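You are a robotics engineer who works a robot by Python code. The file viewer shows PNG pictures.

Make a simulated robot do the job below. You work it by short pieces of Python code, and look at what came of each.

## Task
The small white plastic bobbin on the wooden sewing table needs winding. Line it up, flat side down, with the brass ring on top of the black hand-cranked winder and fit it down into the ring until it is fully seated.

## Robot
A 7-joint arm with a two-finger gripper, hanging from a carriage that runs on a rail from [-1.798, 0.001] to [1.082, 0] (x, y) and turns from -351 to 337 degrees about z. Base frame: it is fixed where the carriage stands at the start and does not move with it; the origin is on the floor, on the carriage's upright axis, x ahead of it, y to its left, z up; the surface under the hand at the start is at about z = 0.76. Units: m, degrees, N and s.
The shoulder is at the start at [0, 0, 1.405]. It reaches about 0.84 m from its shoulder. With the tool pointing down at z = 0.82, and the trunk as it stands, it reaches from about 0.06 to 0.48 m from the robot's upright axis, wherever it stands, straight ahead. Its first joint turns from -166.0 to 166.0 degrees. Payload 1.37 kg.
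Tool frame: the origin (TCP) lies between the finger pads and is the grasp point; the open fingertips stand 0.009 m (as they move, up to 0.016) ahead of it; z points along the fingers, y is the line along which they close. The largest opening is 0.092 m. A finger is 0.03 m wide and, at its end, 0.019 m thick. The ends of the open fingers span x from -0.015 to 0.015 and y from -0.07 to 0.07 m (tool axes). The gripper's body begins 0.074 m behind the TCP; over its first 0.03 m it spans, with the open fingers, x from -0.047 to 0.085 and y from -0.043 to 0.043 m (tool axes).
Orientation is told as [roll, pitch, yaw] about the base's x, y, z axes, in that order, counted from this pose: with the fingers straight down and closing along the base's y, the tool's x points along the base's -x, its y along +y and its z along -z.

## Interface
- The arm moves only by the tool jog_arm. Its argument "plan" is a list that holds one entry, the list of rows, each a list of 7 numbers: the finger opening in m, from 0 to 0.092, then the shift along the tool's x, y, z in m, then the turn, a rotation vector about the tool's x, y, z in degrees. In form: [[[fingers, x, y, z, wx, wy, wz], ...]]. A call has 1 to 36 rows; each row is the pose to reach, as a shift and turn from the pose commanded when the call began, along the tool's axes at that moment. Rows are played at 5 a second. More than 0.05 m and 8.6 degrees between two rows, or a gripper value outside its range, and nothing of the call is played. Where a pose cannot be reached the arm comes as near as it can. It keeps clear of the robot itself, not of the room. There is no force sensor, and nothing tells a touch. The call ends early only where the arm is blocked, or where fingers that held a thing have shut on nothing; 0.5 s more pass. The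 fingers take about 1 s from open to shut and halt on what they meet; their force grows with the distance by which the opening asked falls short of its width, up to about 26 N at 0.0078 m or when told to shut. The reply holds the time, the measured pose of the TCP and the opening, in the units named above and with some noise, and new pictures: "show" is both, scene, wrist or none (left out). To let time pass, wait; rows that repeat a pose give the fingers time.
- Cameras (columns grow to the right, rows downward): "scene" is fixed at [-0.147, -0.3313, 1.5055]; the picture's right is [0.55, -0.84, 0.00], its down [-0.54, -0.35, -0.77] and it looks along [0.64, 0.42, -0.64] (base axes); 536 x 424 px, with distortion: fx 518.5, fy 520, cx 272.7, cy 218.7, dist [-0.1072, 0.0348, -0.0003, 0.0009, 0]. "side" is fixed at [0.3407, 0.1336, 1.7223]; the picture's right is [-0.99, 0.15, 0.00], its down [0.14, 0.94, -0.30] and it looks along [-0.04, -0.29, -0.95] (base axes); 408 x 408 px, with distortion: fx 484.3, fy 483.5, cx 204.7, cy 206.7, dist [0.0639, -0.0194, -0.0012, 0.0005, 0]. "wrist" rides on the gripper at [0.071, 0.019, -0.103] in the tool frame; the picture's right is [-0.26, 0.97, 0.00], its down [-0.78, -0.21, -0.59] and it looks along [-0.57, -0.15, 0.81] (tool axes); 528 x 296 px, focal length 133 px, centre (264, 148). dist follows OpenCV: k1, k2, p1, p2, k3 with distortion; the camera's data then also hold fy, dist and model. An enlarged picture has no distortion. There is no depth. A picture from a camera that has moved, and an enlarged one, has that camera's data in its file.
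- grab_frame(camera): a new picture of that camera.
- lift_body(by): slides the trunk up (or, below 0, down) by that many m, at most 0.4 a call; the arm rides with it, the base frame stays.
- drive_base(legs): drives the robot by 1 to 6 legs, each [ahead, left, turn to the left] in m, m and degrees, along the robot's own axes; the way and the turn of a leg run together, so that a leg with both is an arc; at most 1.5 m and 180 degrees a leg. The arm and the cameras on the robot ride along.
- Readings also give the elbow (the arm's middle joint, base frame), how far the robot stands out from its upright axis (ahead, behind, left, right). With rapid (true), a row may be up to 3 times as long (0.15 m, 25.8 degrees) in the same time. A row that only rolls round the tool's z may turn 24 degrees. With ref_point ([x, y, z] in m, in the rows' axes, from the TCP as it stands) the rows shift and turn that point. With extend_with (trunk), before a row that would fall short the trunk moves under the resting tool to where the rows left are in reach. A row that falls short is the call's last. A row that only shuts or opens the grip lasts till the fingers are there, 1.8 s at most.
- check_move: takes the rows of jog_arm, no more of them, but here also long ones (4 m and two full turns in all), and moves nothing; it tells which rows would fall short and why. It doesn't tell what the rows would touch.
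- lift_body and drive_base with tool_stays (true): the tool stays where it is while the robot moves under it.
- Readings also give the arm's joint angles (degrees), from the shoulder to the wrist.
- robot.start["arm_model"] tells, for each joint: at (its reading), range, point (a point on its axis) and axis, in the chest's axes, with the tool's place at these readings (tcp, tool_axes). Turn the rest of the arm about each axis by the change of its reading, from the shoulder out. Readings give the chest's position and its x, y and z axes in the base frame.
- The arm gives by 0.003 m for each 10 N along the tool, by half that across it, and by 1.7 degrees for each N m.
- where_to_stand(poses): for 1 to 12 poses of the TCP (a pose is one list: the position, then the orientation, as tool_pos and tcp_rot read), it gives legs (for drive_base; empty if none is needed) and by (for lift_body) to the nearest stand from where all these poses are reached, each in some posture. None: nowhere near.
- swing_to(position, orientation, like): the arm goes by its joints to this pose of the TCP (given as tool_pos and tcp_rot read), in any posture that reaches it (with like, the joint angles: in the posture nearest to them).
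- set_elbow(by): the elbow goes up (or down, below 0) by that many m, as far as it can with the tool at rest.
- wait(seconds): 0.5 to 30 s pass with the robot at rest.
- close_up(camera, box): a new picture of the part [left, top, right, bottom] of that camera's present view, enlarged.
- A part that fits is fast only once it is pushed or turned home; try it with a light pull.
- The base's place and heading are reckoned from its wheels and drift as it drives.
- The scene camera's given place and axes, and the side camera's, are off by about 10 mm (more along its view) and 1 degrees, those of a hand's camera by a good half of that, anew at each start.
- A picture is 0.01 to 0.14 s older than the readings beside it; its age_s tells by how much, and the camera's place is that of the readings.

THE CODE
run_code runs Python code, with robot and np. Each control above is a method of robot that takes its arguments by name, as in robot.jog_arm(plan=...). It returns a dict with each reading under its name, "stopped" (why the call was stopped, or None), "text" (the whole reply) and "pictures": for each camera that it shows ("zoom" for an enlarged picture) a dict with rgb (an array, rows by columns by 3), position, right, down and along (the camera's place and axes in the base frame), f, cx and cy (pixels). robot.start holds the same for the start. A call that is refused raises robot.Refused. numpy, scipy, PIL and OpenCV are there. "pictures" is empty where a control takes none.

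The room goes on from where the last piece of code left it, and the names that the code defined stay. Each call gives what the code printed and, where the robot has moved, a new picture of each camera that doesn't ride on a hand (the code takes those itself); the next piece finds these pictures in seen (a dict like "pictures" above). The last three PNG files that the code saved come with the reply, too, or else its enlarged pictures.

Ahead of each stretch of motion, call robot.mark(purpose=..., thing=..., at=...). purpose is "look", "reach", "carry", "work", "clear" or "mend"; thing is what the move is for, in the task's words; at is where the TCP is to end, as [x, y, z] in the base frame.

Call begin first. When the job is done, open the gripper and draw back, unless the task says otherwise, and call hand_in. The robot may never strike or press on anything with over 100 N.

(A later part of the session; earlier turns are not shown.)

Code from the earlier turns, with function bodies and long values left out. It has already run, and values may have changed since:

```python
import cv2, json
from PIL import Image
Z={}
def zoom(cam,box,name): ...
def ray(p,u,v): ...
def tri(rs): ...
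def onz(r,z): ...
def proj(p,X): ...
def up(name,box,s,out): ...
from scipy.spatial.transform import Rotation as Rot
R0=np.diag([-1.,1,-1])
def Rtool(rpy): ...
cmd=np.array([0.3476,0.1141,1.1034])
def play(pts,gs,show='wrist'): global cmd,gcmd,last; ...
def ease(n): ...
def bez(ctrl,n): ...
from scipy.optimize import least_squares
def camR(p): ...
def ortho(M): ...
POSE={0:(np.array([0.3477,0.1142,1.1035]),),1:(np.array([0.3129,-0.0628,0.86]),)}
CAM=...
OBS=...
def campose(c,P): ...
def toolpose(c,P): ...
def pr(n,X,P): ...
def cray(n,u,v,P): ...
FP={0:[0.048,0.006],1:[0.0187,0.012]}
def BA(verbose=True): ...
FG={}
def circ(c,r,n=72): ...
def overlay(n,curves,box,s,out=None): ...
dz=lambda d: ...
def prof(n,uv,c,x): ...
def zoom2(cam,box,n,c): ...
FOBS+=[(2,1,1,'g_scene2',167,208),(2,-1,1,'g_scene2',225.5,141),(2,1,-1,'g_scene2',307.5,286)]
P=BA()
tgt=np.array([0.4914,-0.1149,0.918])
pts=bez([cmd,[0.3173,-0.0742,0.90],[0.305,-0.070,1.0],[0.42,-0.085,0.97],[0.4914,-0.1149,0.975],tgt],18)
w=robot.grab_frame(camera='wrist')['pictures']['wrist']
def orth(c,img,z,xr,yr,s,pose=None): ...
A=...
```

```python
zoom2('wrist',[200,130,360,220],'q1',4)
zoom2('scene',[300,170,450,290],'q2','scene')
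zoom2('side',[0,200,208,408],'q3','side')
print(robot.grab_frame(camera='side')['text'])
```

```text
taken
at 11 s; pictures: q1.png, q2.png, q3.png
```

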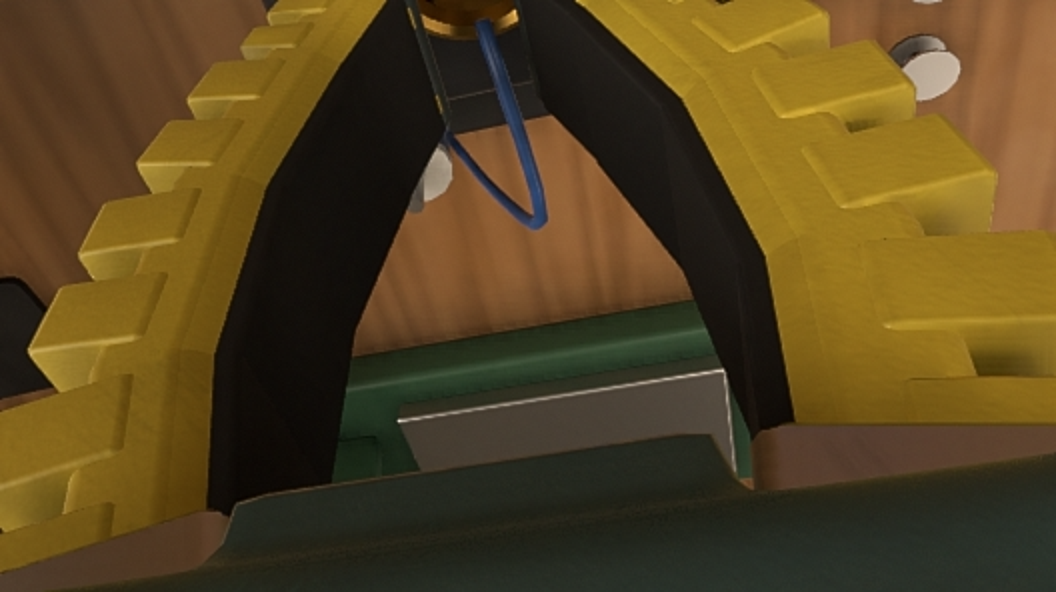

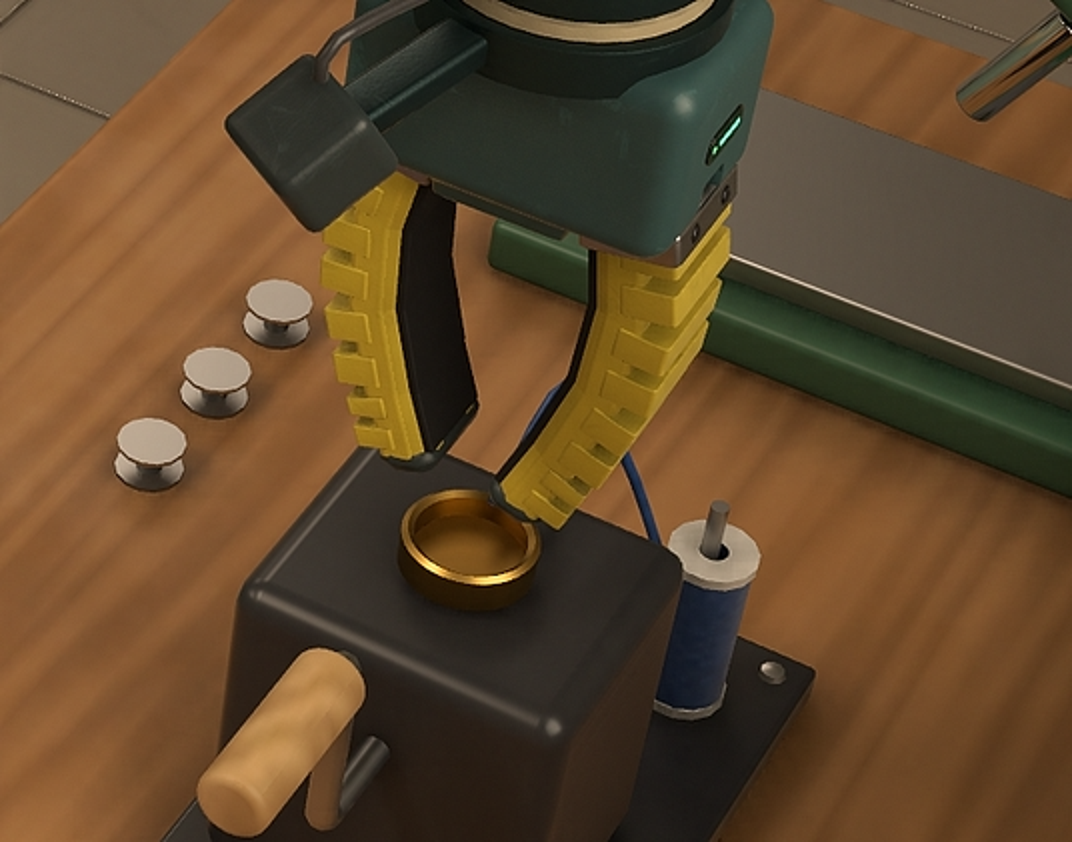

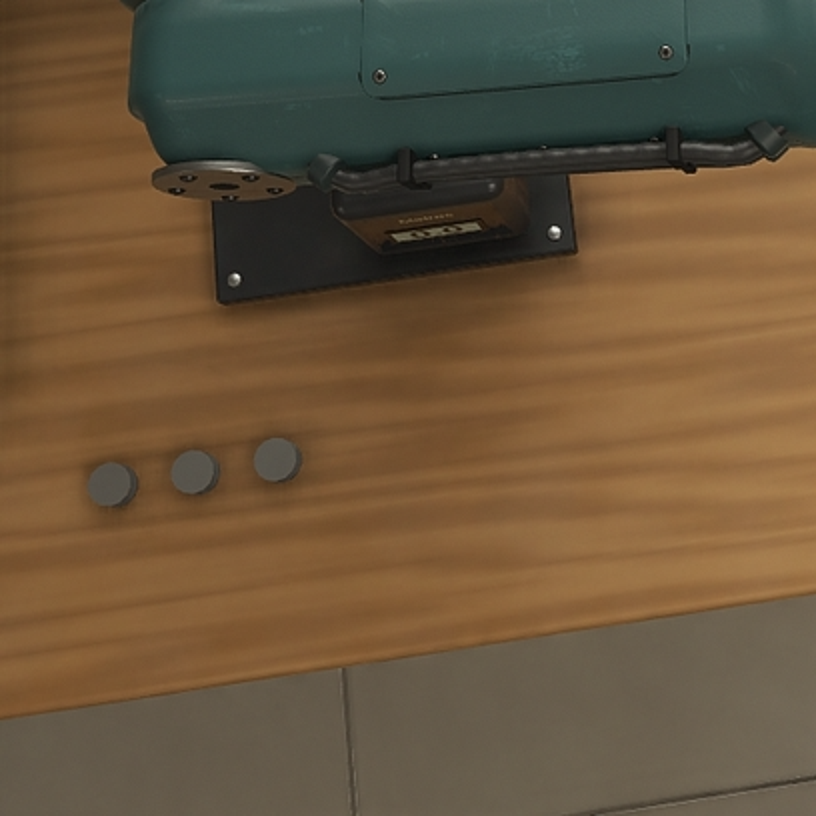

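```python
tgt=np.array([0.33,0.10,1.03])
robot.mark(purpose='mend',thing='white plastic bobbin',at=tgt.tolist())
pts=bez([cmd,[0.49,-0.113,1.01],tgt],12)
r=play(pts,0.014+(0.04-0.014)*ease(12))
w=r['pictures']['wrist'];Z['w5']=w;CAM['w5']=5;POSE[5]=(tgt.copy(),)
Image.fromarray(w['rgb']).resize((1584,888),Image.LANCZOS).save('w.png')
s=robot.grab_frame(camera='side')['pictures']['side']
Image.fromarray(s['rgb']).resize((1020,1020),Image.LANCZOS).save('b.png')
```

```text
cmd [0.33 0.1  1.03] stopped None
time_s: 13.3
tool_pos: [0.3302, 0.0998, 1.0304]
tcp_rot: [-0.1, -0.1, 0.1]
grip_width: 0.0393
joint angles: [-26.9, -34.0, 81.4, 60.6, -0.1, -107.9, 26.9]
elbow: [0.0441, 0.0221, 1.1961]
joints allow a turn about the tool's z of: [140.0, -190.0]
trunk travel left (down, up): [-0.444, 0.216]
robot x, y, heading: [-0.0025, 0.0007, 0.1]
stands out: [0.377, 0.161, 0.201, 0.119]
chest position: [0.0002, -0.0007, 1.4048]
chest axes: [[1.0, 0.0, 0.0], [0.0, 1.0, 0.0], [0.0, 0.0, 1.0]]
at 13 s; pictures: scene, side, w.png, b.png
```

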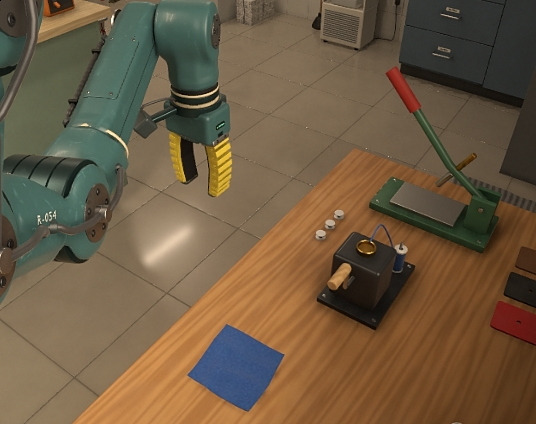

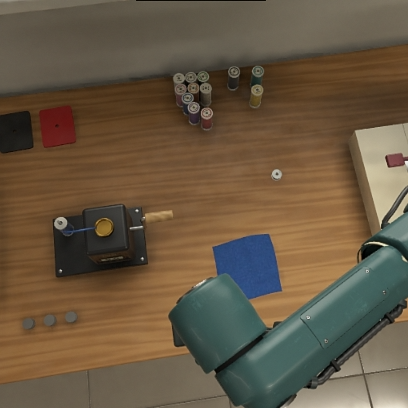

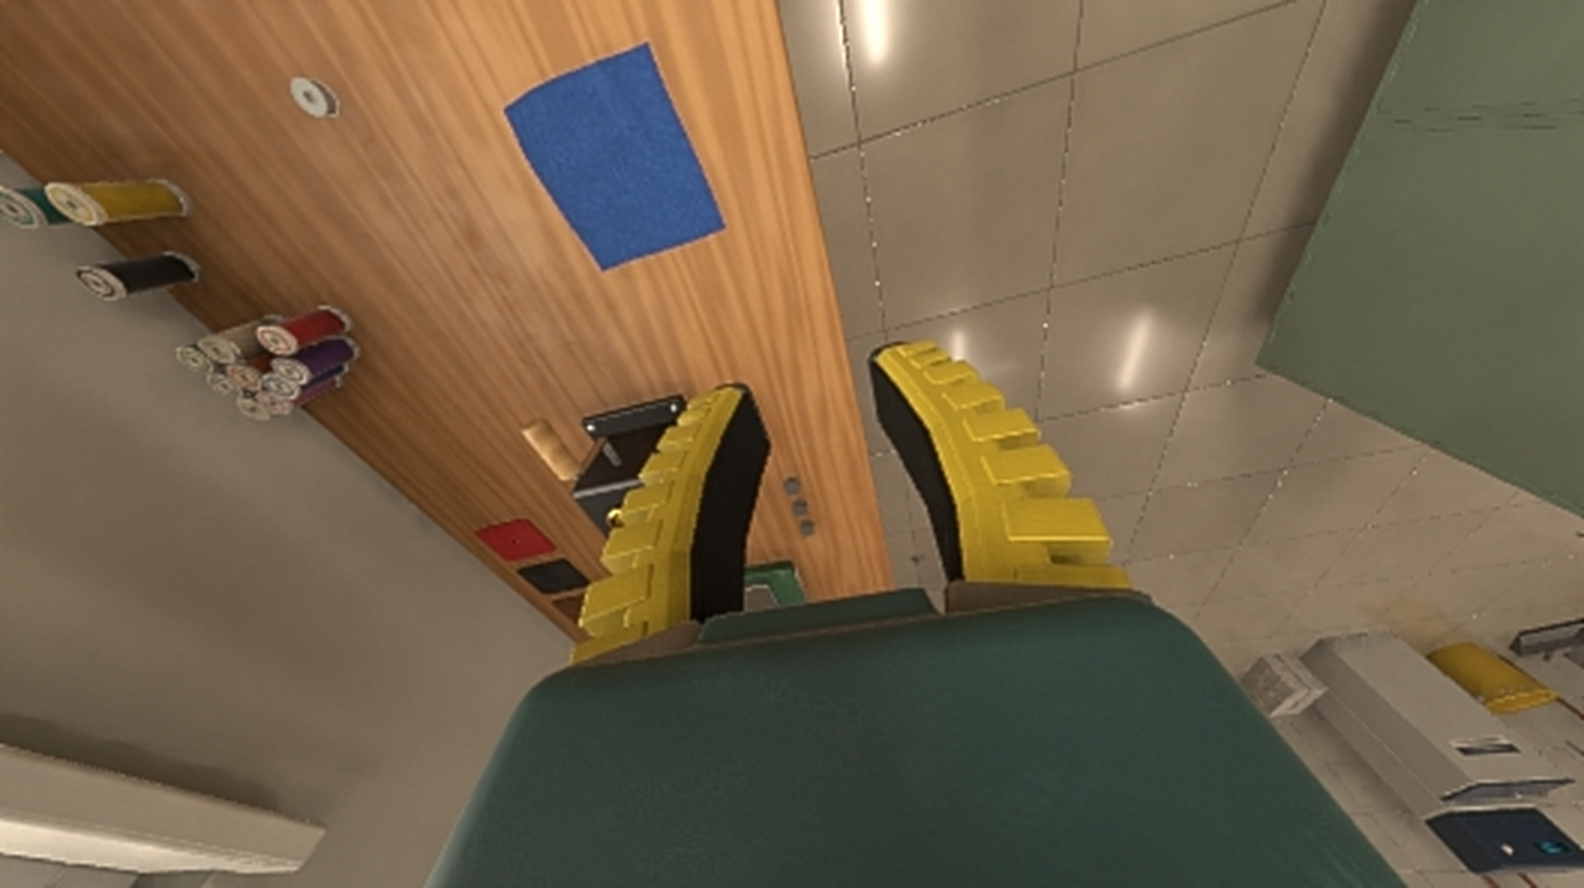

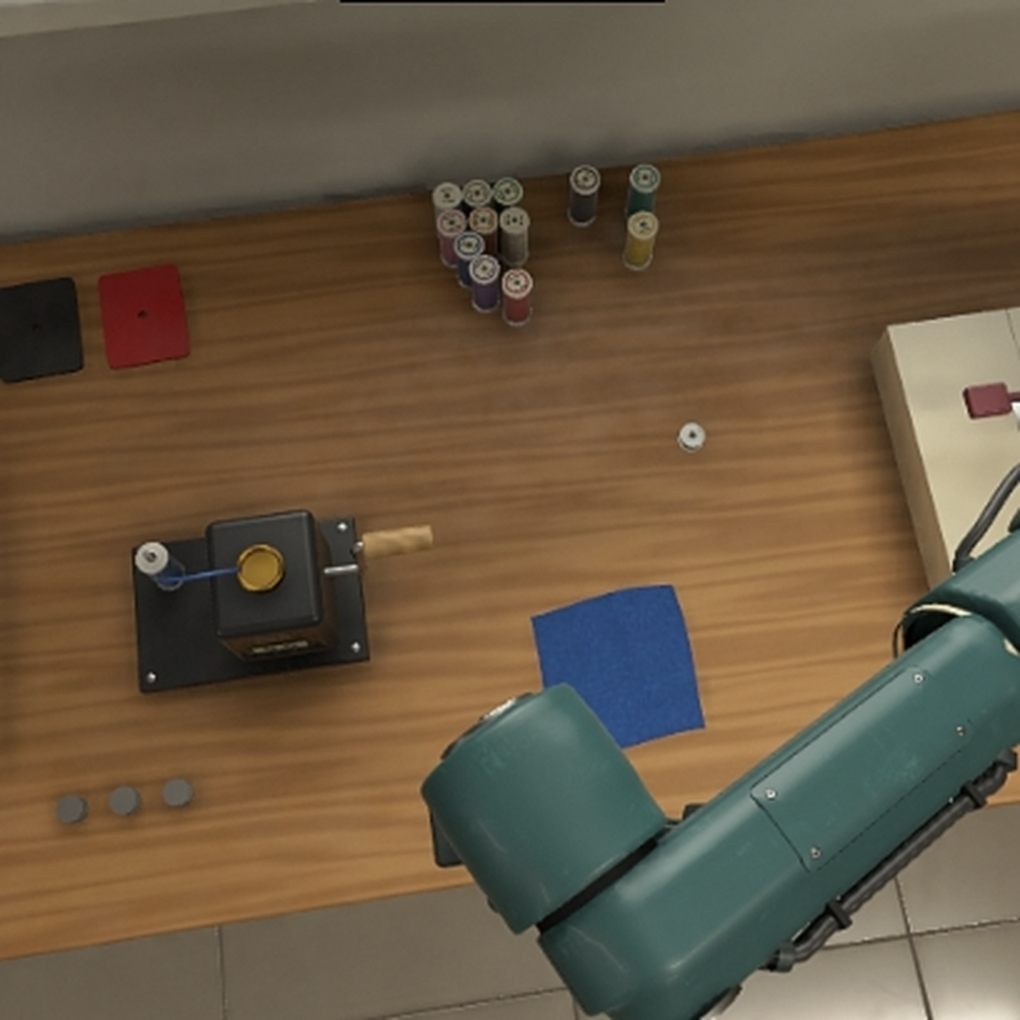

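```python
zoom2('side',[243,140,311,208],'b_side5','side')
zoom2('wrist',[62,8,150,58],'b_w5',5)
POSE[3]=(np.array([0.3175,-0.0747,0.7769]),)
FP[3]=[0.0085,0.008];FP[4]=[0.0075,0.008]
OBS['c1']+=[('b_w3',234.5,114.5)]
FOBS+=[(3,1,-1,'b_w3',203,165.5),(3,-1,-1,'b_w3',237,272),(3,1,1,'b_w3',298,142),(3,-1,1,'b_w3',321,250),
 (3,1,1,'g_scene3',208,224),(3,-1,1,'g_scene3',263,154),(3,1,-1,'g_scene3',269,261),
 (4,1,-1,'b_w4',216.5,162.5),(4,-1,-1,'b_w4',244.5,251),(4,1,1,'b_w4',289.5,145),(4,-1,1,'b_w4',309,234),
 (4,1,1,'g_scene4',220.5,190),(4,-1,1,'g_scene4',266.5,135),(4,1,-1,'g_scene4',284,215.5)]
OBS['th']=[('r_scene',228,205),('r_side',160,196),('b_w4',269,178.5)]
OBS['s1']+=[('w4',866.5/3,176/3)];OBS['s2']+=[('w4',689/3,232/3)]
P=BA()
for uv in [(762,85),(718,225),(568,431),(557,455),(565,480),(625,522),(655,519),(697,538)]: print('scene -y',uv,prof('g_scene4',np.array(uv)/2,4,.012))
for uv in [(441,380),(440,405),(415,420),(360,412),(337,385),(290,365)]: print('scene +y',uv,prof('g_scene4',np.array(uv)/2,4,.012))
up('b_w3',(170,110,370,280),6,'c.png')
```

```text
cost 63.80958498294832 109 max 1.9729778382455478
scene [ 0.0031  0.0111  0.0223 -0.0057  0.0039 -0.0216] [0.0027 0.003  0.0017 0.0035 0.0033 0.0014]
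side [-0.0057 -0.0007  0.0094 -0.0031 -0.0019 -0.0013] [0.0047 0.0046 0.0027 0.0048 0.0049 0.003 ]
wrist [-0.0071  0.0051  0.0012 -0.0067 -0.0049  0.001 ] [0.0003 0.0007 0.0011 0.0026 0.0024 0.0024]
a [0.0121] [0.0001]
('T', 0) [ 0.      0.      0.0001  0.0003 -0.0006 -0.0009] [0.0004 0.0004 0.0004 0.0016 0.0017 0.0017]
('T', 1) [ 0.0002 -0.0004 -0.     -0.0013  0.0006  0.0011] [0.0003 0.0003 0.0003 0.0018 0.0018 0.0018]
('T', 2) [-0.      0.0004  0.0001  0.      0.0001  0.    ] [0.0003 0.0003 0.0003 0.002  0.002  0.002 ]
('T', 4) [-0.     -0.      0.     -0.0005 -0.     -0.0001] [0.0003 0.0003 0.0004 0.0019 0.0019 0.002 ]
('T', 5) [-0. -0. -0.  0. -0. -0.] [0.0004 0.0004 0.0004 0.002  0.002  0.002 ]
('T', 3) [-0.0002  0.0001 -0.0001  0.0002 -0.     -0.0002] [0.0003 0.0003 0.0004 0.002  0.002  0.002 ]
('F', 0) [0.0539 0.0077] [0.0003 0.0011]
('F', 1) [0.0191 0.0104] [0.0002 0.001 ]
('F', 3) [0.0086 0.0078] [0.0002 0.001 ]
('F', 4) [0.0081 0.0075] [0.0002 0.001 ]
bob [ 0.3171 -0.0749  0.7688] [0.0004 0.0003 0.0012]
ring [ 0.4917 -0.1151  0.8782] [0.0007 0.0004 0.0012]
c1 [ 0.3014 -0.0762  0.7593] [0.0004 0.0003 0.0012]
c2 [0.2978 0.0421 0.7591] [0.0006 0.0005 0.0014]
s1 [ 0.4418 -0.0705  0.771 ] [0.0007 0.0005 0.0014]
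s2 [ 0.4415 -0.1703  0.7707] [0.0008 0.0006 0.0015]
s3 [ 0.6006 -0.0703  0.7742] [0.0019 0.0014 0.0037]
m1 [0.5873 0.0196 0.7693] [0.0013 0.0009 0.0022]
m2 [0.6268 0.0193 0.7696] [0.0015 0.0009 0.0023]
m3 [0.6664 0.0193 0.7701] [0.0017 0.001  0.0025]
th [ 0.5038 -0.1152  0.88  ] [0.0007 0.0004 0.0013]
scene -y (762, 85) [ 12.  -22.2 -51.7]
scene -y (718, 225) [ 12.  -20.5 -30.5]
scene -y (568, 431) [12.  -7.9  7.4]
scene -y (557, 455) [12.  -7.1 11.6]
scene -y (565, 480) [12.  -8.6 14.8]
scene -y (625, 522) [ 12.  -16.7  17.1]
scene -y (655, 519) [ 12.  -20.1  14.8]
scene -y (697, 538) [ 12.  -25.5  15. ]
scene +y (441, 380) [12.   8.4  7.9]
scene +y (440, 405) [12.   8.  11.6]
scene +y (415, 420) [12.  10.7 15.4]
scene +y (360, 412) [12.  17.6 17.7]
scene +y (337, 385) [12.  21.  15.2]
scene +y (290, 365) [12.  27.2 15.2]
at 13 s; pictures: b_side5.png, b_w5.png, c.png
```

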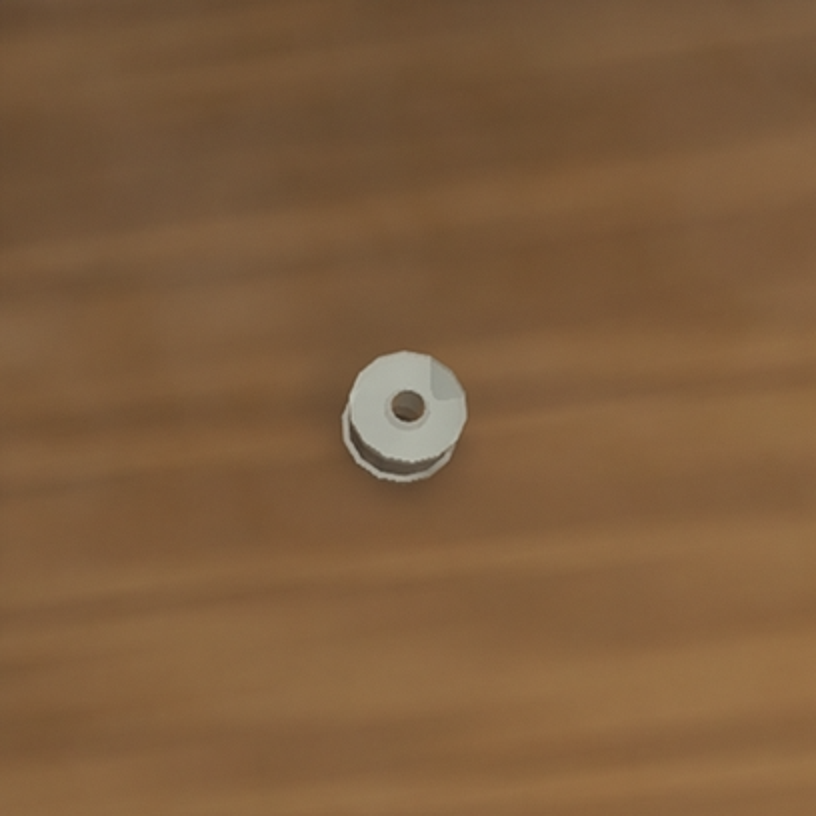

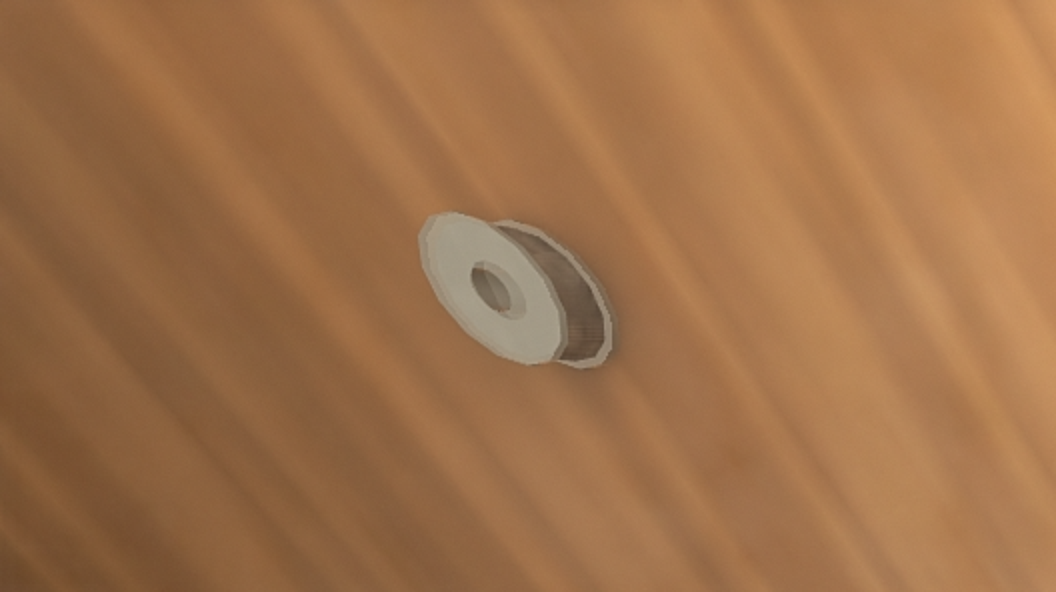

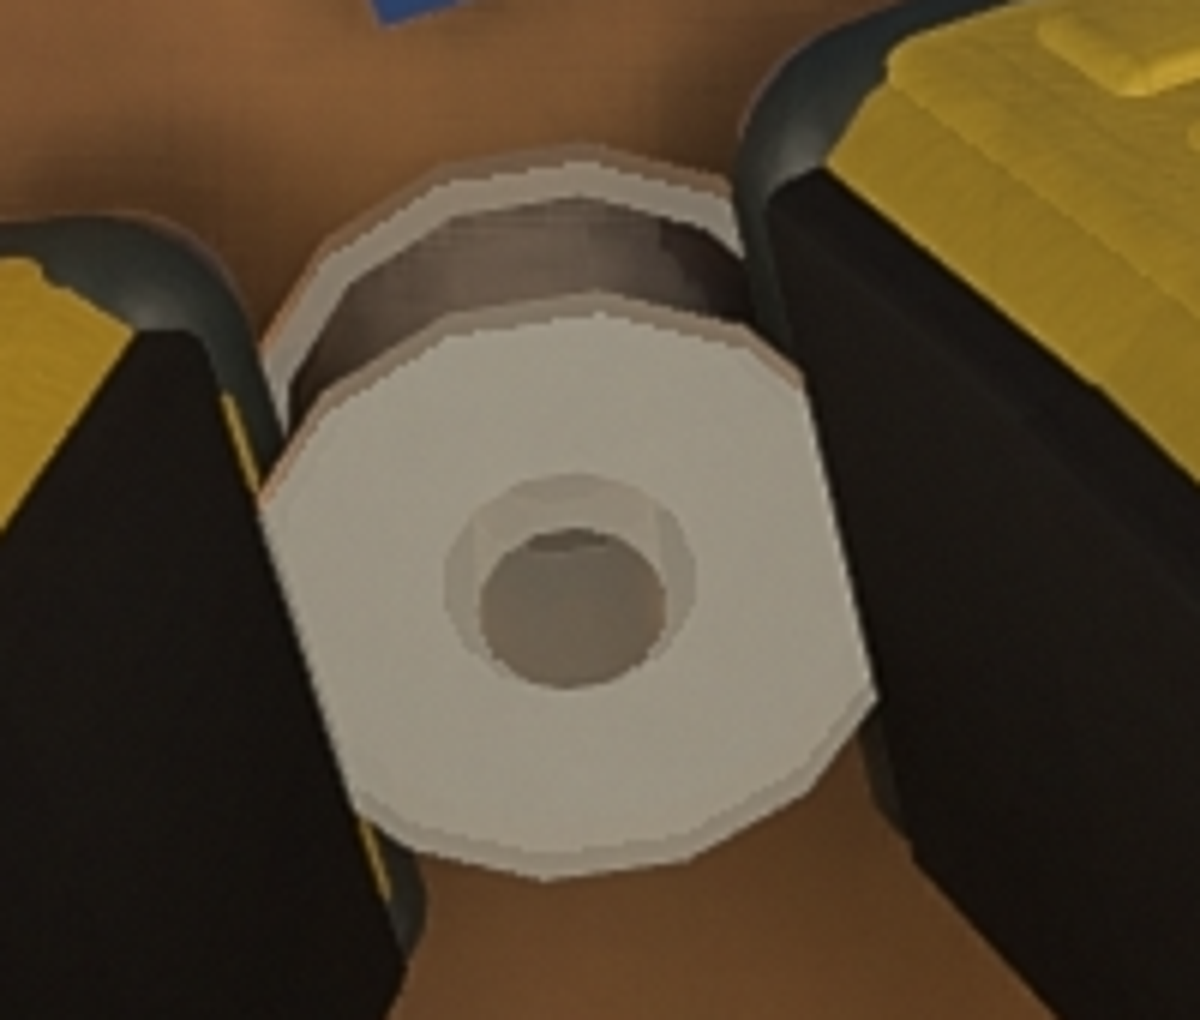

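```python
OBS['bob2']=[('b_side5',204,202.8),('b_w5',244.8,143.8)]
OBS['c1']+=[('w5',603/3,271/3)];OBS['c2']+=[('w5',725/3,227/3)]
P=BA(False);print(P['bob2'],P['bob'],onz(cray('b_w5',244.8,143.8,P),P['bob'][2]),onz(cray('b_side5',204,202.8,P),P['bob'][2]))
zoom2('side',[288,110,408,230],'m_side','side')
for z in (0.85,0.9,0.95,1.0,1.05,1.1): print(z,onz(ray(robot.start['pictures']['side'],386,161),z).round(3))
def tooltri(c,obs):
    t,Rt=toolpose(c,P);rs=[]
    for n,u,v,m in obs:
        o,d=cray(n,u/2,v/2,P);M=np.diag([1,m,1]);rs.append((M@Rt.T@(o-t),M@Rt.T@d))
    X,e=tri(rs);return (X*1000).round(1),(np.array(e)*1000).round(2)
print('cap low',tooltri(4,[('b_w4',643,224,1),('b_w4',362,295,-1),('g_scene4',360,412,1),('g_scene4',625,522,-1)]))
print('cap low',tooltri(1,[('b_w1',805,171,1),('b_w1',197,321,-1),('g_scene1',275,300,1),('g_scene1',622,480,-1)]))
rows=[[0.04,*(R0.T@(np.array(q)-cmd)),0,0,0] for q in ([0.24,-0.10,0.96],[0.148,-0.2,0.86],[0.148,-0.2,0.772])]
print(robot.check_move(plan=[rows])['text'])
AM=robot.start['arm_model']
def fk(q):
    T=np.eye(4);pts=[]
    for a0,a,p,ax in zip(AM['at'],q,AM['point'],AM['axis']):
        p=np.array(p);pts.append(T[:3,:3]@p+T[:3,3])
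        R=Rot.from_rotvec(np.radians(a-a0)*np.array(ax)/np.linalg.norm(ax)).as_matrix();M=np.eye(4);M[:3,:3]=R;M[:3,3]=p-R@p;T=T@M
    pts.append(T[:3,:3]@np.array(AM['tcp'])+T[:3,3])
    return np.array(pts)+[0,0,1.405],T[:3,:3]@np.array(AM['tool_axes']).T
def ik(p,q0):
    f=lambda q:np.r_[(fk(q)[0][-1]-p)*1000,Rot.from_matrix(fk(q)[1]@R0.T).as_rotvec()*500,(q-q0)*0.02]
    return least_squares(f,np.array(q0,float)).x
q=ik([0.148,-0.2,0.774],np.array([40,-30,55,45,0,-70,-40.]));print(q.round(1));print(fk(q)[0].round(3))
print(fk([2.5, -17.9, 49.9, 35.5, -0.1, -67.6, -2.6])[0].round(3))
```

```text
[ 0.14393763 -0.20752354  0.76869143] [ 0.31710053 -0.07485741  0.76888437] [ 0.14394957 -0.20730302  0.76888437] [ 0.14408795 -0.20747168  0.76888437]
0.85 [-0.059 -0.174  0.85 ]
0.9 [-0.036 -0.156  0.9  ]
0.95 [-0.013 -0.138  0.95 ]
1.0 [ 0.01  -0.121  1.   ]
1.05 [ 0.033 -0.103  1.05 ]
1.1 [ 0.055 -0.086  1.1  ]
cap low (array([13.4, 16.7, 16.3]), array([0.32, 0.39, 0.34, 0.49]))
cap low (array([13.1, 29.1, 17.4]), array([0.25, 0.74, 0.74, 0.75]))
every row is in reach
[ 39.5 -37.2  55.3  48.8   0.  -66.9 -39.5]
[[ 0.     0.     1.503]
 [ 0.     0.     1.405]
 [-0.073  0.06   1.281]
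 [-0.01   0.008  1.144]
 [ 0.046 -0.038  1.075]
 [ 0.148 -0.2    0.997]
 [ 0.148 -0.2    0.927]
 [ 0.148 -0.2    0.774]]
[[ 0.     0.     1.503]
 [ 0.     0.     1.405]
 [-0.048  0.002  1.257]
 [ 0.064 -0.003  1.143]
 [ 0.137 -0.006  1.075]
 [ 0.317 -0.074  0.999]
 [ 0.317 -0.074  0.929]
 [ 0.317 -0.075  0.776]]
at 13 s; pictures: scene, side, m_side.png
```

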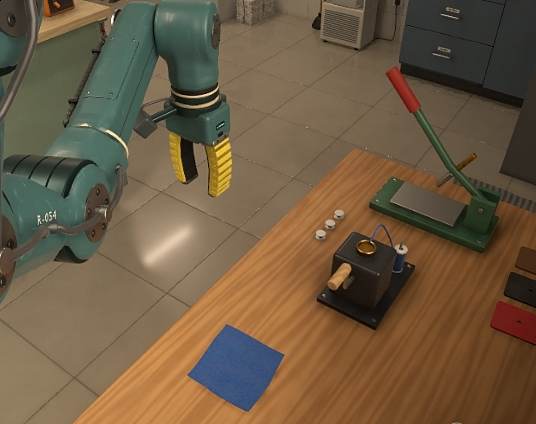

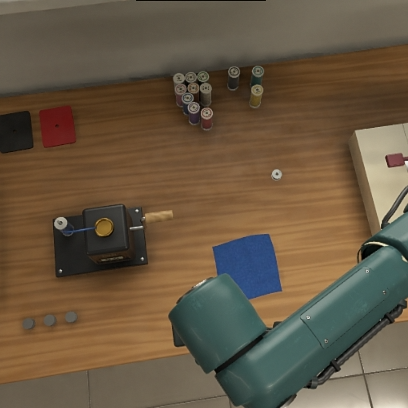

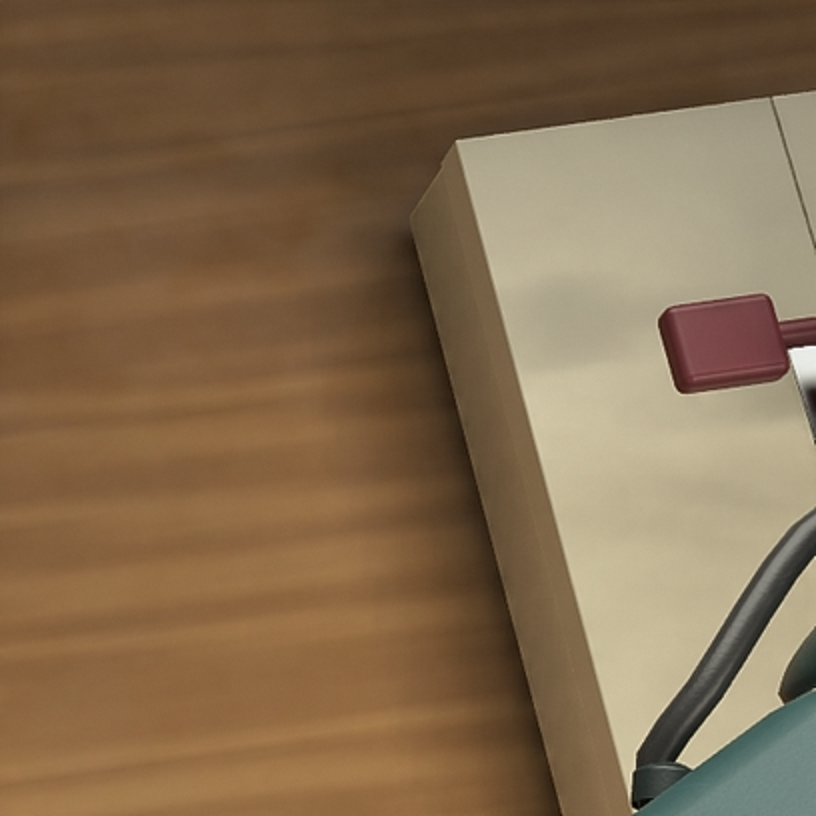

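```python
tgt=np.array([0.1441,-0.2072,0.79])
robot.mark(purpose='mend',thing='white plastic bobbin',at=[0.1441,-0.2072,0.774])
pts=bez([cmd,[0.17,-0.16,0.98],[0.1441,-0.2072,0.90],tgt],18)
r=play(pts,0.04+(0.036-0.04)*np.minimum(1,np.arange(1,19)))
zoom2('wrist',[222,98,322,154],'b_w6',6);POSE[6]=(tgt.copy(),)
zoom2('scene',[230,330,350,424],'g_scene6','scene')
```

```text
cmd [ 0.1441 -0.2072  0.79  ] stopped None
time_s: 17.4
tool_pos: [0.1436, -0.207, 0.7909]
tcp_rot: [0.0, -0.1, 0.1]
grip_width: 0.0369
joint angles: [41.5, -37.0, 51.6, 57.0, 0.0, -71.5, -41.5]
elbow: [-0.0172, 0.0146, 1.1403]
joints allow a turn about the tool's z of: [210.0, -130.0]
trunk travel left (down, up): [-0.444, 0.216]
robot x, y, heading: [-0.0025, 0.0007, 0.1]
stands out: [0.33, 0.154, 0.144, 0.254]
chest position: [0.0002, -0.0007, 1.4048]
chest axes: [[1.0, 0.0, 0.0], [0.0, 1.0, 0.0], [0.0, 0.0, 1.0]]
at 17 s; pictures: scene, side, b_w6.png, g_scene6.png
```

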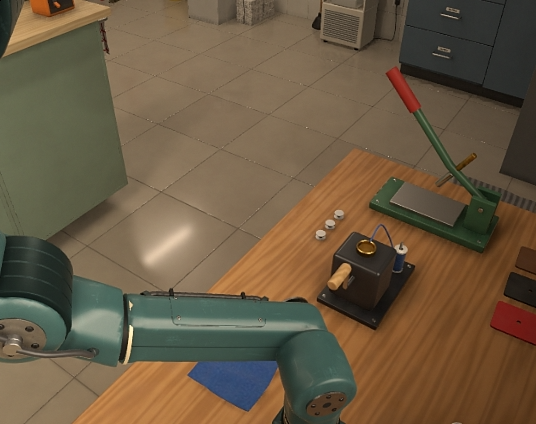

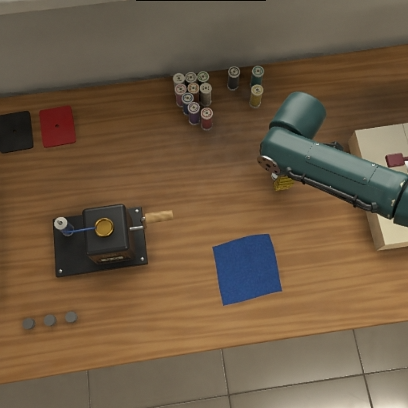

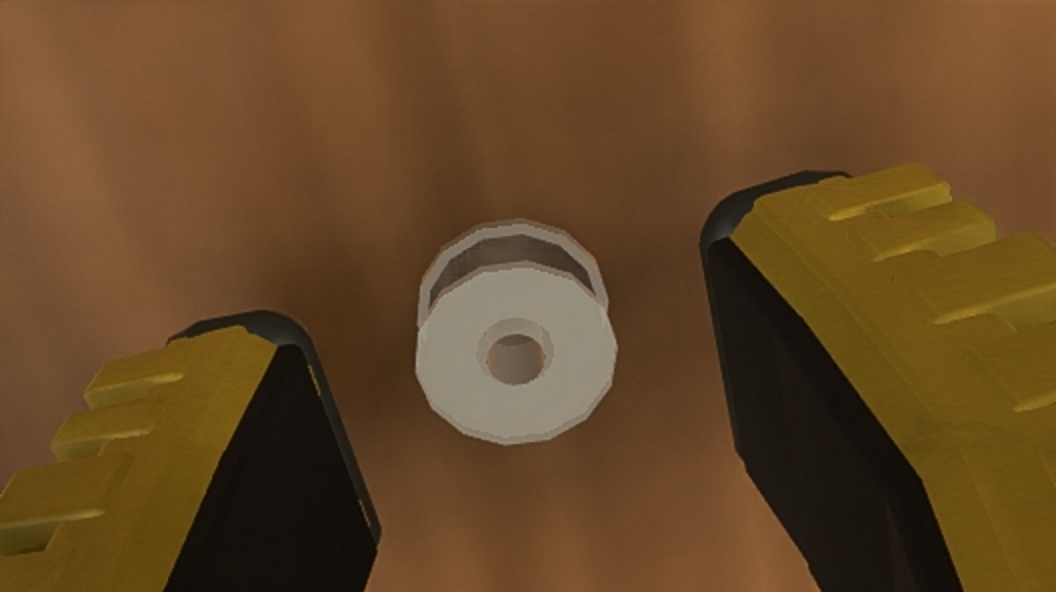

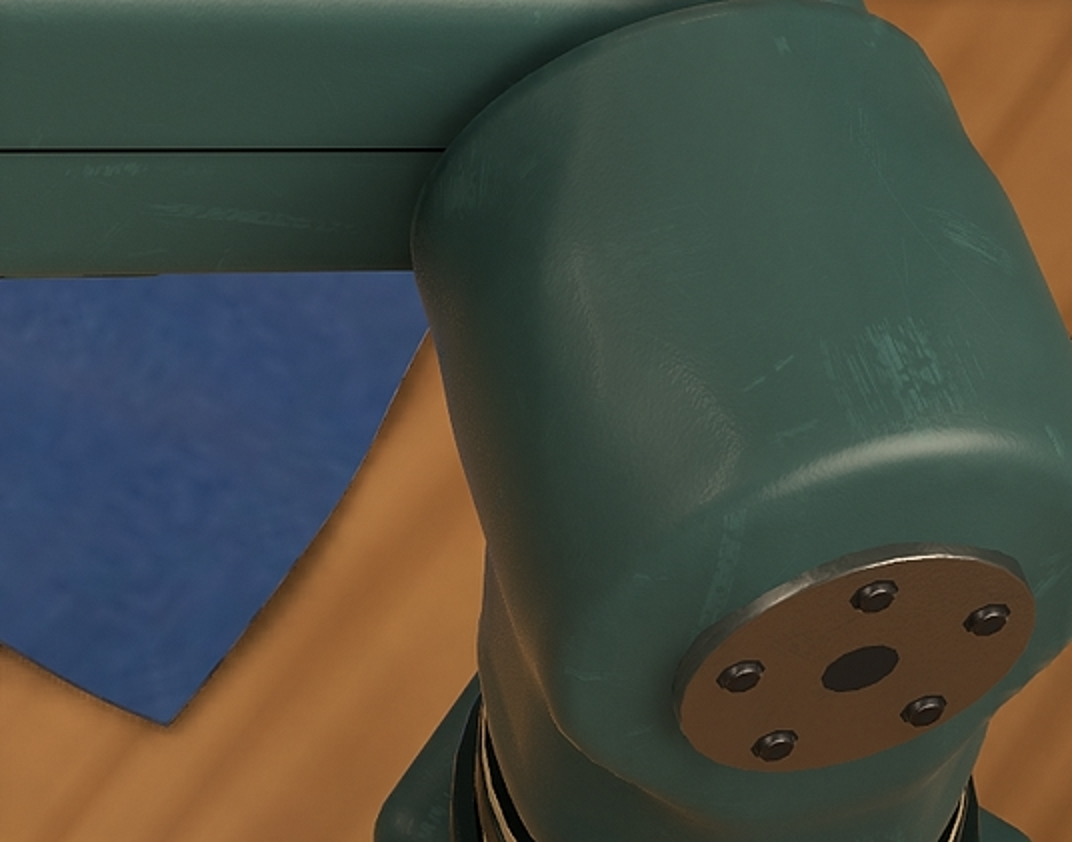

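```python
OBS['bob2']+=[('b_w6',257.7,179.6)];FG[6]=1
P=BA(False);t,Rt=toolpose(6,P);print(P['bob2'],P['bob'],'in tool',Rt.T@(P['bob2']-t))
def topfit(n,c,zt,seed):
    im=Z[n]['rgb'].astype(float);s=4
    B_=cv2.resize(cv2.GaussianBlur(im[...,2],(0,0),0.6),None,fx=s,fy=s,interpolation=cv2.INTER_CUBIC)
    ref=B_[int(seed[1]*s),int(seed[0]*s)]
    m=(B_>ref*0.8).astype(np.uint8);m=cv2.morphologyEx(m,cv2.MORPH_OPEN,cv2.getStructuringElement(cv2.MORPH_ELLIPSE,(49,49)))
    _,lab=cv2.connectedComponents(m);m=(lab==lab[int(seed[1]*s),int(seed[0]*s)]).astype(np.uint8)
    C=max(cv2.findContours(m,cv2.RETR_EXTERNAL,cv2.CHAIN_APPROX_NONE)[0],key=len)[:,0]
    t,Rt=toolpose(c,P);Q=[]
    for u,v in (C[::4]+.5)/s:
        o,d=cray(n,u,v,P);Q.append(onz((Rt.T@(o-t),Rt.T@d),zt)[:2]*1000)
    Q=np.array(Q);f=least_squares(lambda x:np.linalg.norm(Q-x[:2],axis=1)-x[2],[0,0,10],loss='soft_l1',f_scale=.2)
    return f.x.round(3),f.fun.std().round(3)
print(topfit('b_w2',2,0.0080,(261,238)))
print(topfit('b_w6',6,0.0212,(257,208)))
print(topfit('b_w1',1,0.0911,(217,98)))
cb=[circ(P['bob2'],.0103),circ(P['bob2']-dz(.0113),.0103)];cb0=[circ(P['bob'],.0103),circ(P['bob']-dz(.0113),.0103)]
Image.fromarray(np.hstack([overlay('b_w6',cb,(190,100,325,235),5),overlay('b_w2',cb0,(195,125,330,260),5)])).save('a.png')
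```

```text
[ 0.14438823 -0.20803414  0.76941761] [ 0.31706458 -0.07497512  0.76899339] in tool [-0.00038472 -0.00103789  0.02050862]
(array([ 0.393, -0.604, 10.157]), np.float64(0.083))
(array([-0.789, -1.113, 10.137]), np.float64(0.092))
(array([ -3.969, -11.455,  10.039]), np.float64(0.091))
at 17 s; pictures: a.png
```

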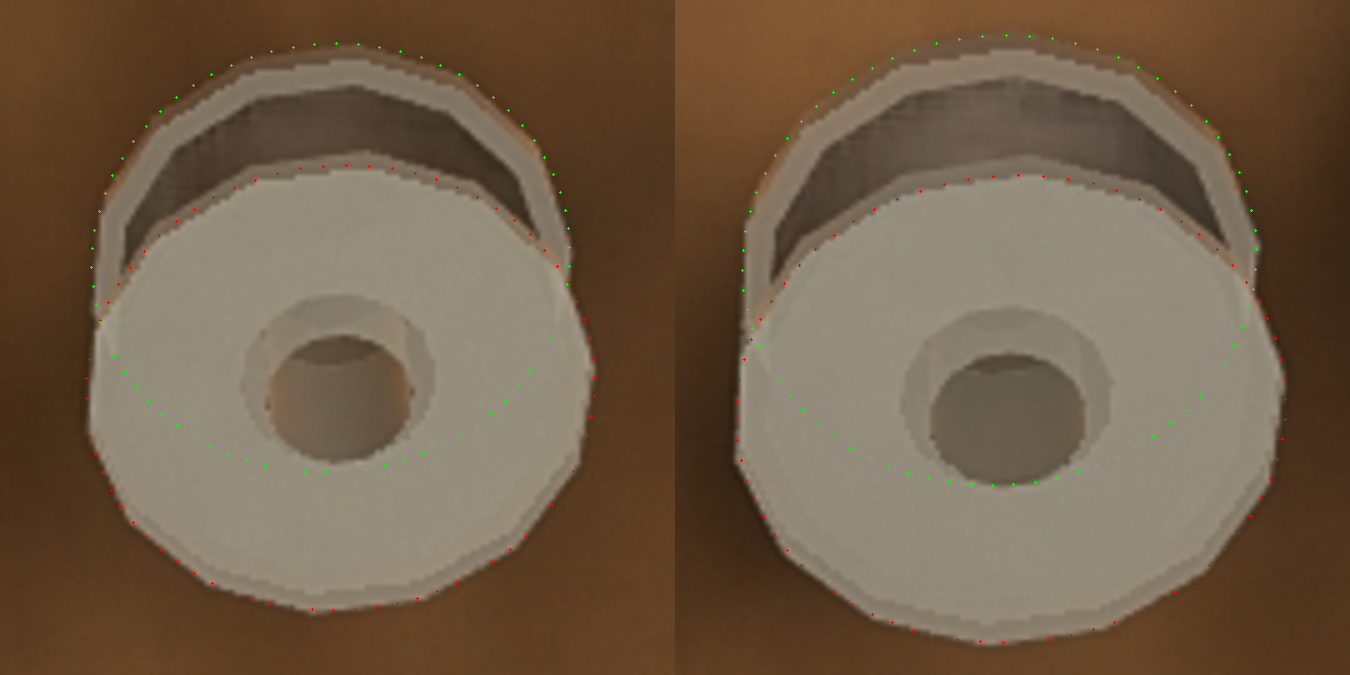

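```python
tgt=np.array([0.1448,-0.2081,0.7737])
robot.mark(purpose='mend',thing='white plastic bobbin',at=tgt.tolist())
pts=list(bez([cmd,tgt],4))+[tgt]*5
r=play(pts,[0.036]*4+[0.029,0.023,0.018,0.014,0.014])
zoom2('wrist',[222,98,322,154],'b_w7',7);POSE[7]=(tgt.copy(),)
zoom2('side',[250,150,318,218],'g_side7','side')
up('b_w7',(170,110,370,280),6,'c.png')
```

```text
cmd [ 0.1448 -0.2081  0.7737] stopped stopped in row 6: the held thing left the tool; the commanded pose is now the measured one
time_s: 19.8
tool_pos: [0.1451, -0.2093, 0.775]
tcp_rot: [0.2, 0.0, 0.1]
grip_width: 0.0228
joint angles: [41.5, -34.0, 49.2, 54.0, 0.1, -69.2, -41.6]
elbow: [-0.0105, 0.0087, 1.1338]
joints allow a turn about the tool's z of: [210.0, -130.0]
trunk travel left (down, up): [-0.444, 0.216]
robot x, y, heading: [-0.0025, 0.0007, 0.1]
stands out: [0.33, 0.148, 0.139, 0.256]
chest position: [0.0002, -0.0007, 1.4047]
chest axes: [[1.0, 0.0, 0.0], [0.0, 1.0, 0.0], [0.0, 0.0, 1.0]]
stopped in row 6: the held thing left the tool; the commanded pose is now the measured one
at 20 s; pictures: scene, side, b_w7.png, g_side7.png, c.png
```

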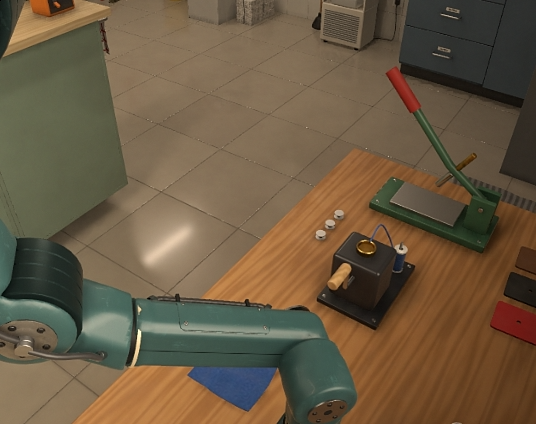

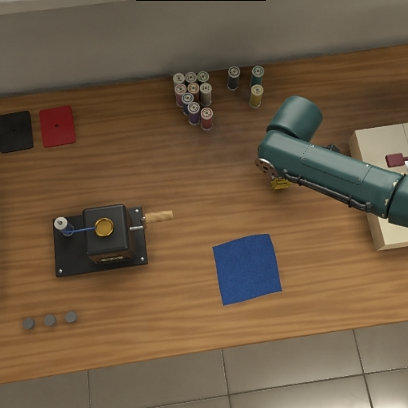

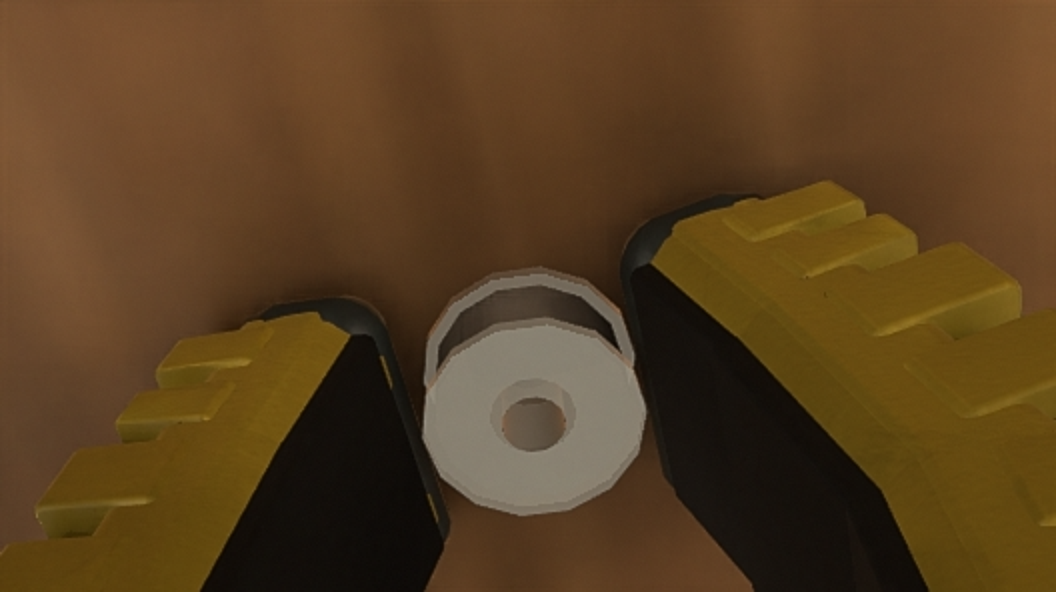

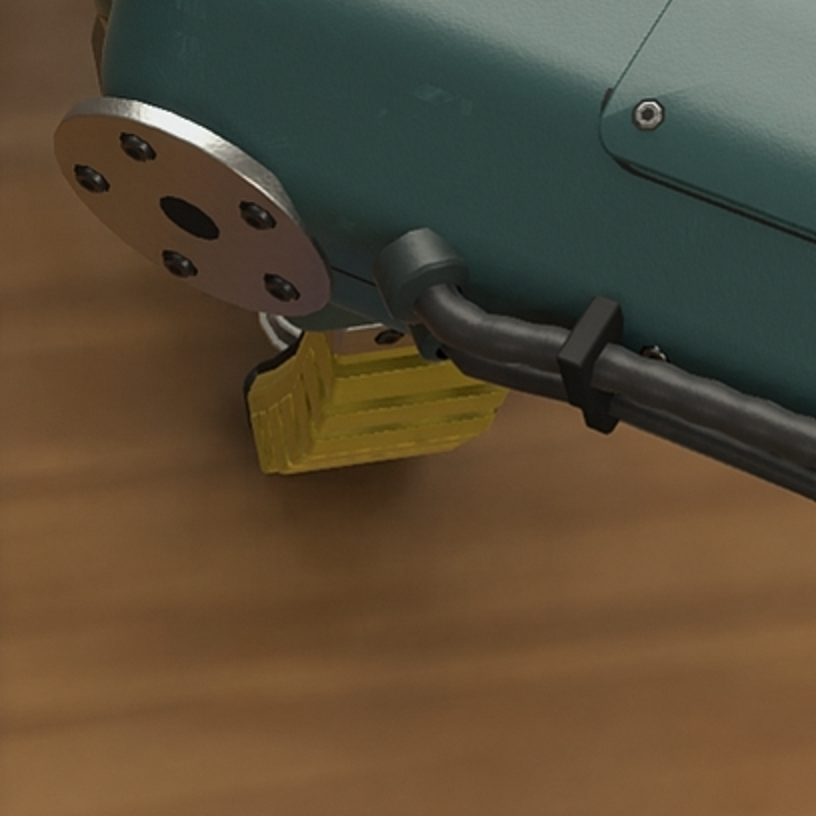

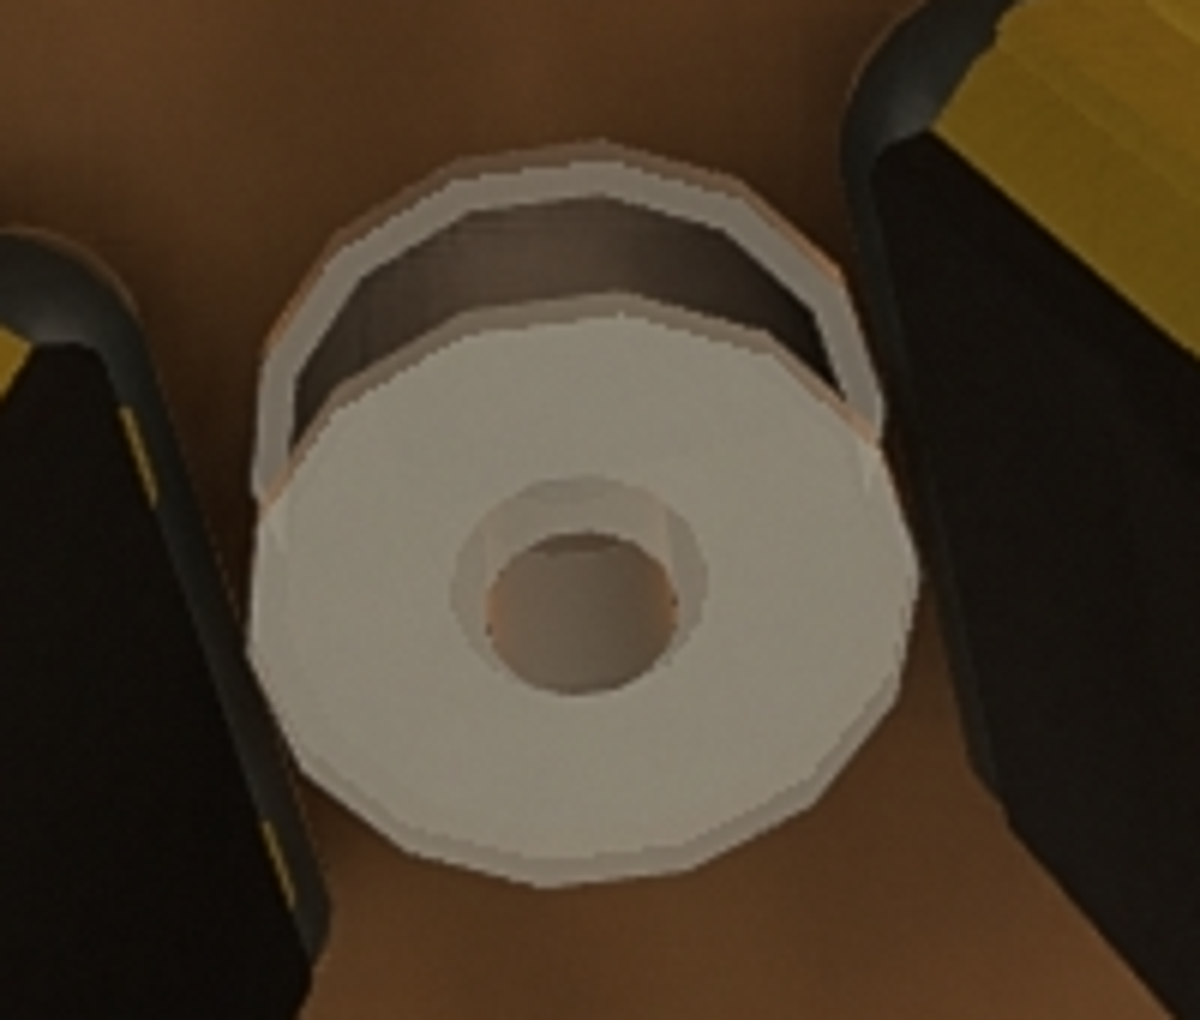

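```python
cmd=np.array([0.1451,-0.2090,0.7748]);POSE[7]=(cmd.copy(),)
for z in (0.004,0.005,0.006,0.007): print(z,topfit('b_w7',7,z,(267,242)))
for uv in [(638,270),(373,340)]: print(prof('b_w7',np.array(uv)/2,7,.0121))
for uv in [(675,492),(443,548)]: print(prof('b_w7',np.array(uv)/2,7,-.0121))
```

```text
0.004 (array([1.921, 0.585, 9.989]), np.float64(0.082))
0.005 (array([ 1.292,  0.486, 10.082]), np.float64(0.083))
0.006 (array([ 0.664,  0.388, 10.174]), np.float64(0.084))
0.007 (array([ 0.035,  0.289, 10.267]), np.float64(0.084))
[12.1 12.6  8.8]
[ 12.1 -11.7   7.7]
[-12.1  11.7   8.4]
[-12.1 -11.8   7.4]
at 20 s; pictures: none, as the robot has not moved
```

```python
r=play([cmd]*2,[0.014,0.014])
zoom2('wrist',[222,98,322,154],'b_w8',8);POSE[8]=(cmd.copy(),)
up('b_w8',(170,110,370,280),6,'c.png')
```

```text
cmd [ 0.1451 -0.209   0.7748] stopped None
time_s: 20.5
tool_pos: [0.1451, -0.2093, 0.7751]
tcp_rot: [0.2, 0.0, 0.1]
grip_width: 0.0167
joint angles: [41.5, -34.0, 49.2, 54.0, 0.1, -69.2, -41.6]
elbow: [-0.0105, 0.0087, 1.1338]
joints allow a turn about the tool's z of: [210.0, -130.0]
trunk travel left (down, up): [-0.444, 0.216]
robot x, y, heading: [-0.0025, 0.0007, 0.1]
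stands out: [0.33, 0.148, 0.139, 0.256]
chest position: [0.0002, -0.0007, 1.4048]
chest axes: [[1.0, 0.0, 0.0], [0.0, 1.0, 0.0], [0.0, 0.0, 1.0]]
at 21 s; pictures: scene, side, b_w8.png, c.png
```

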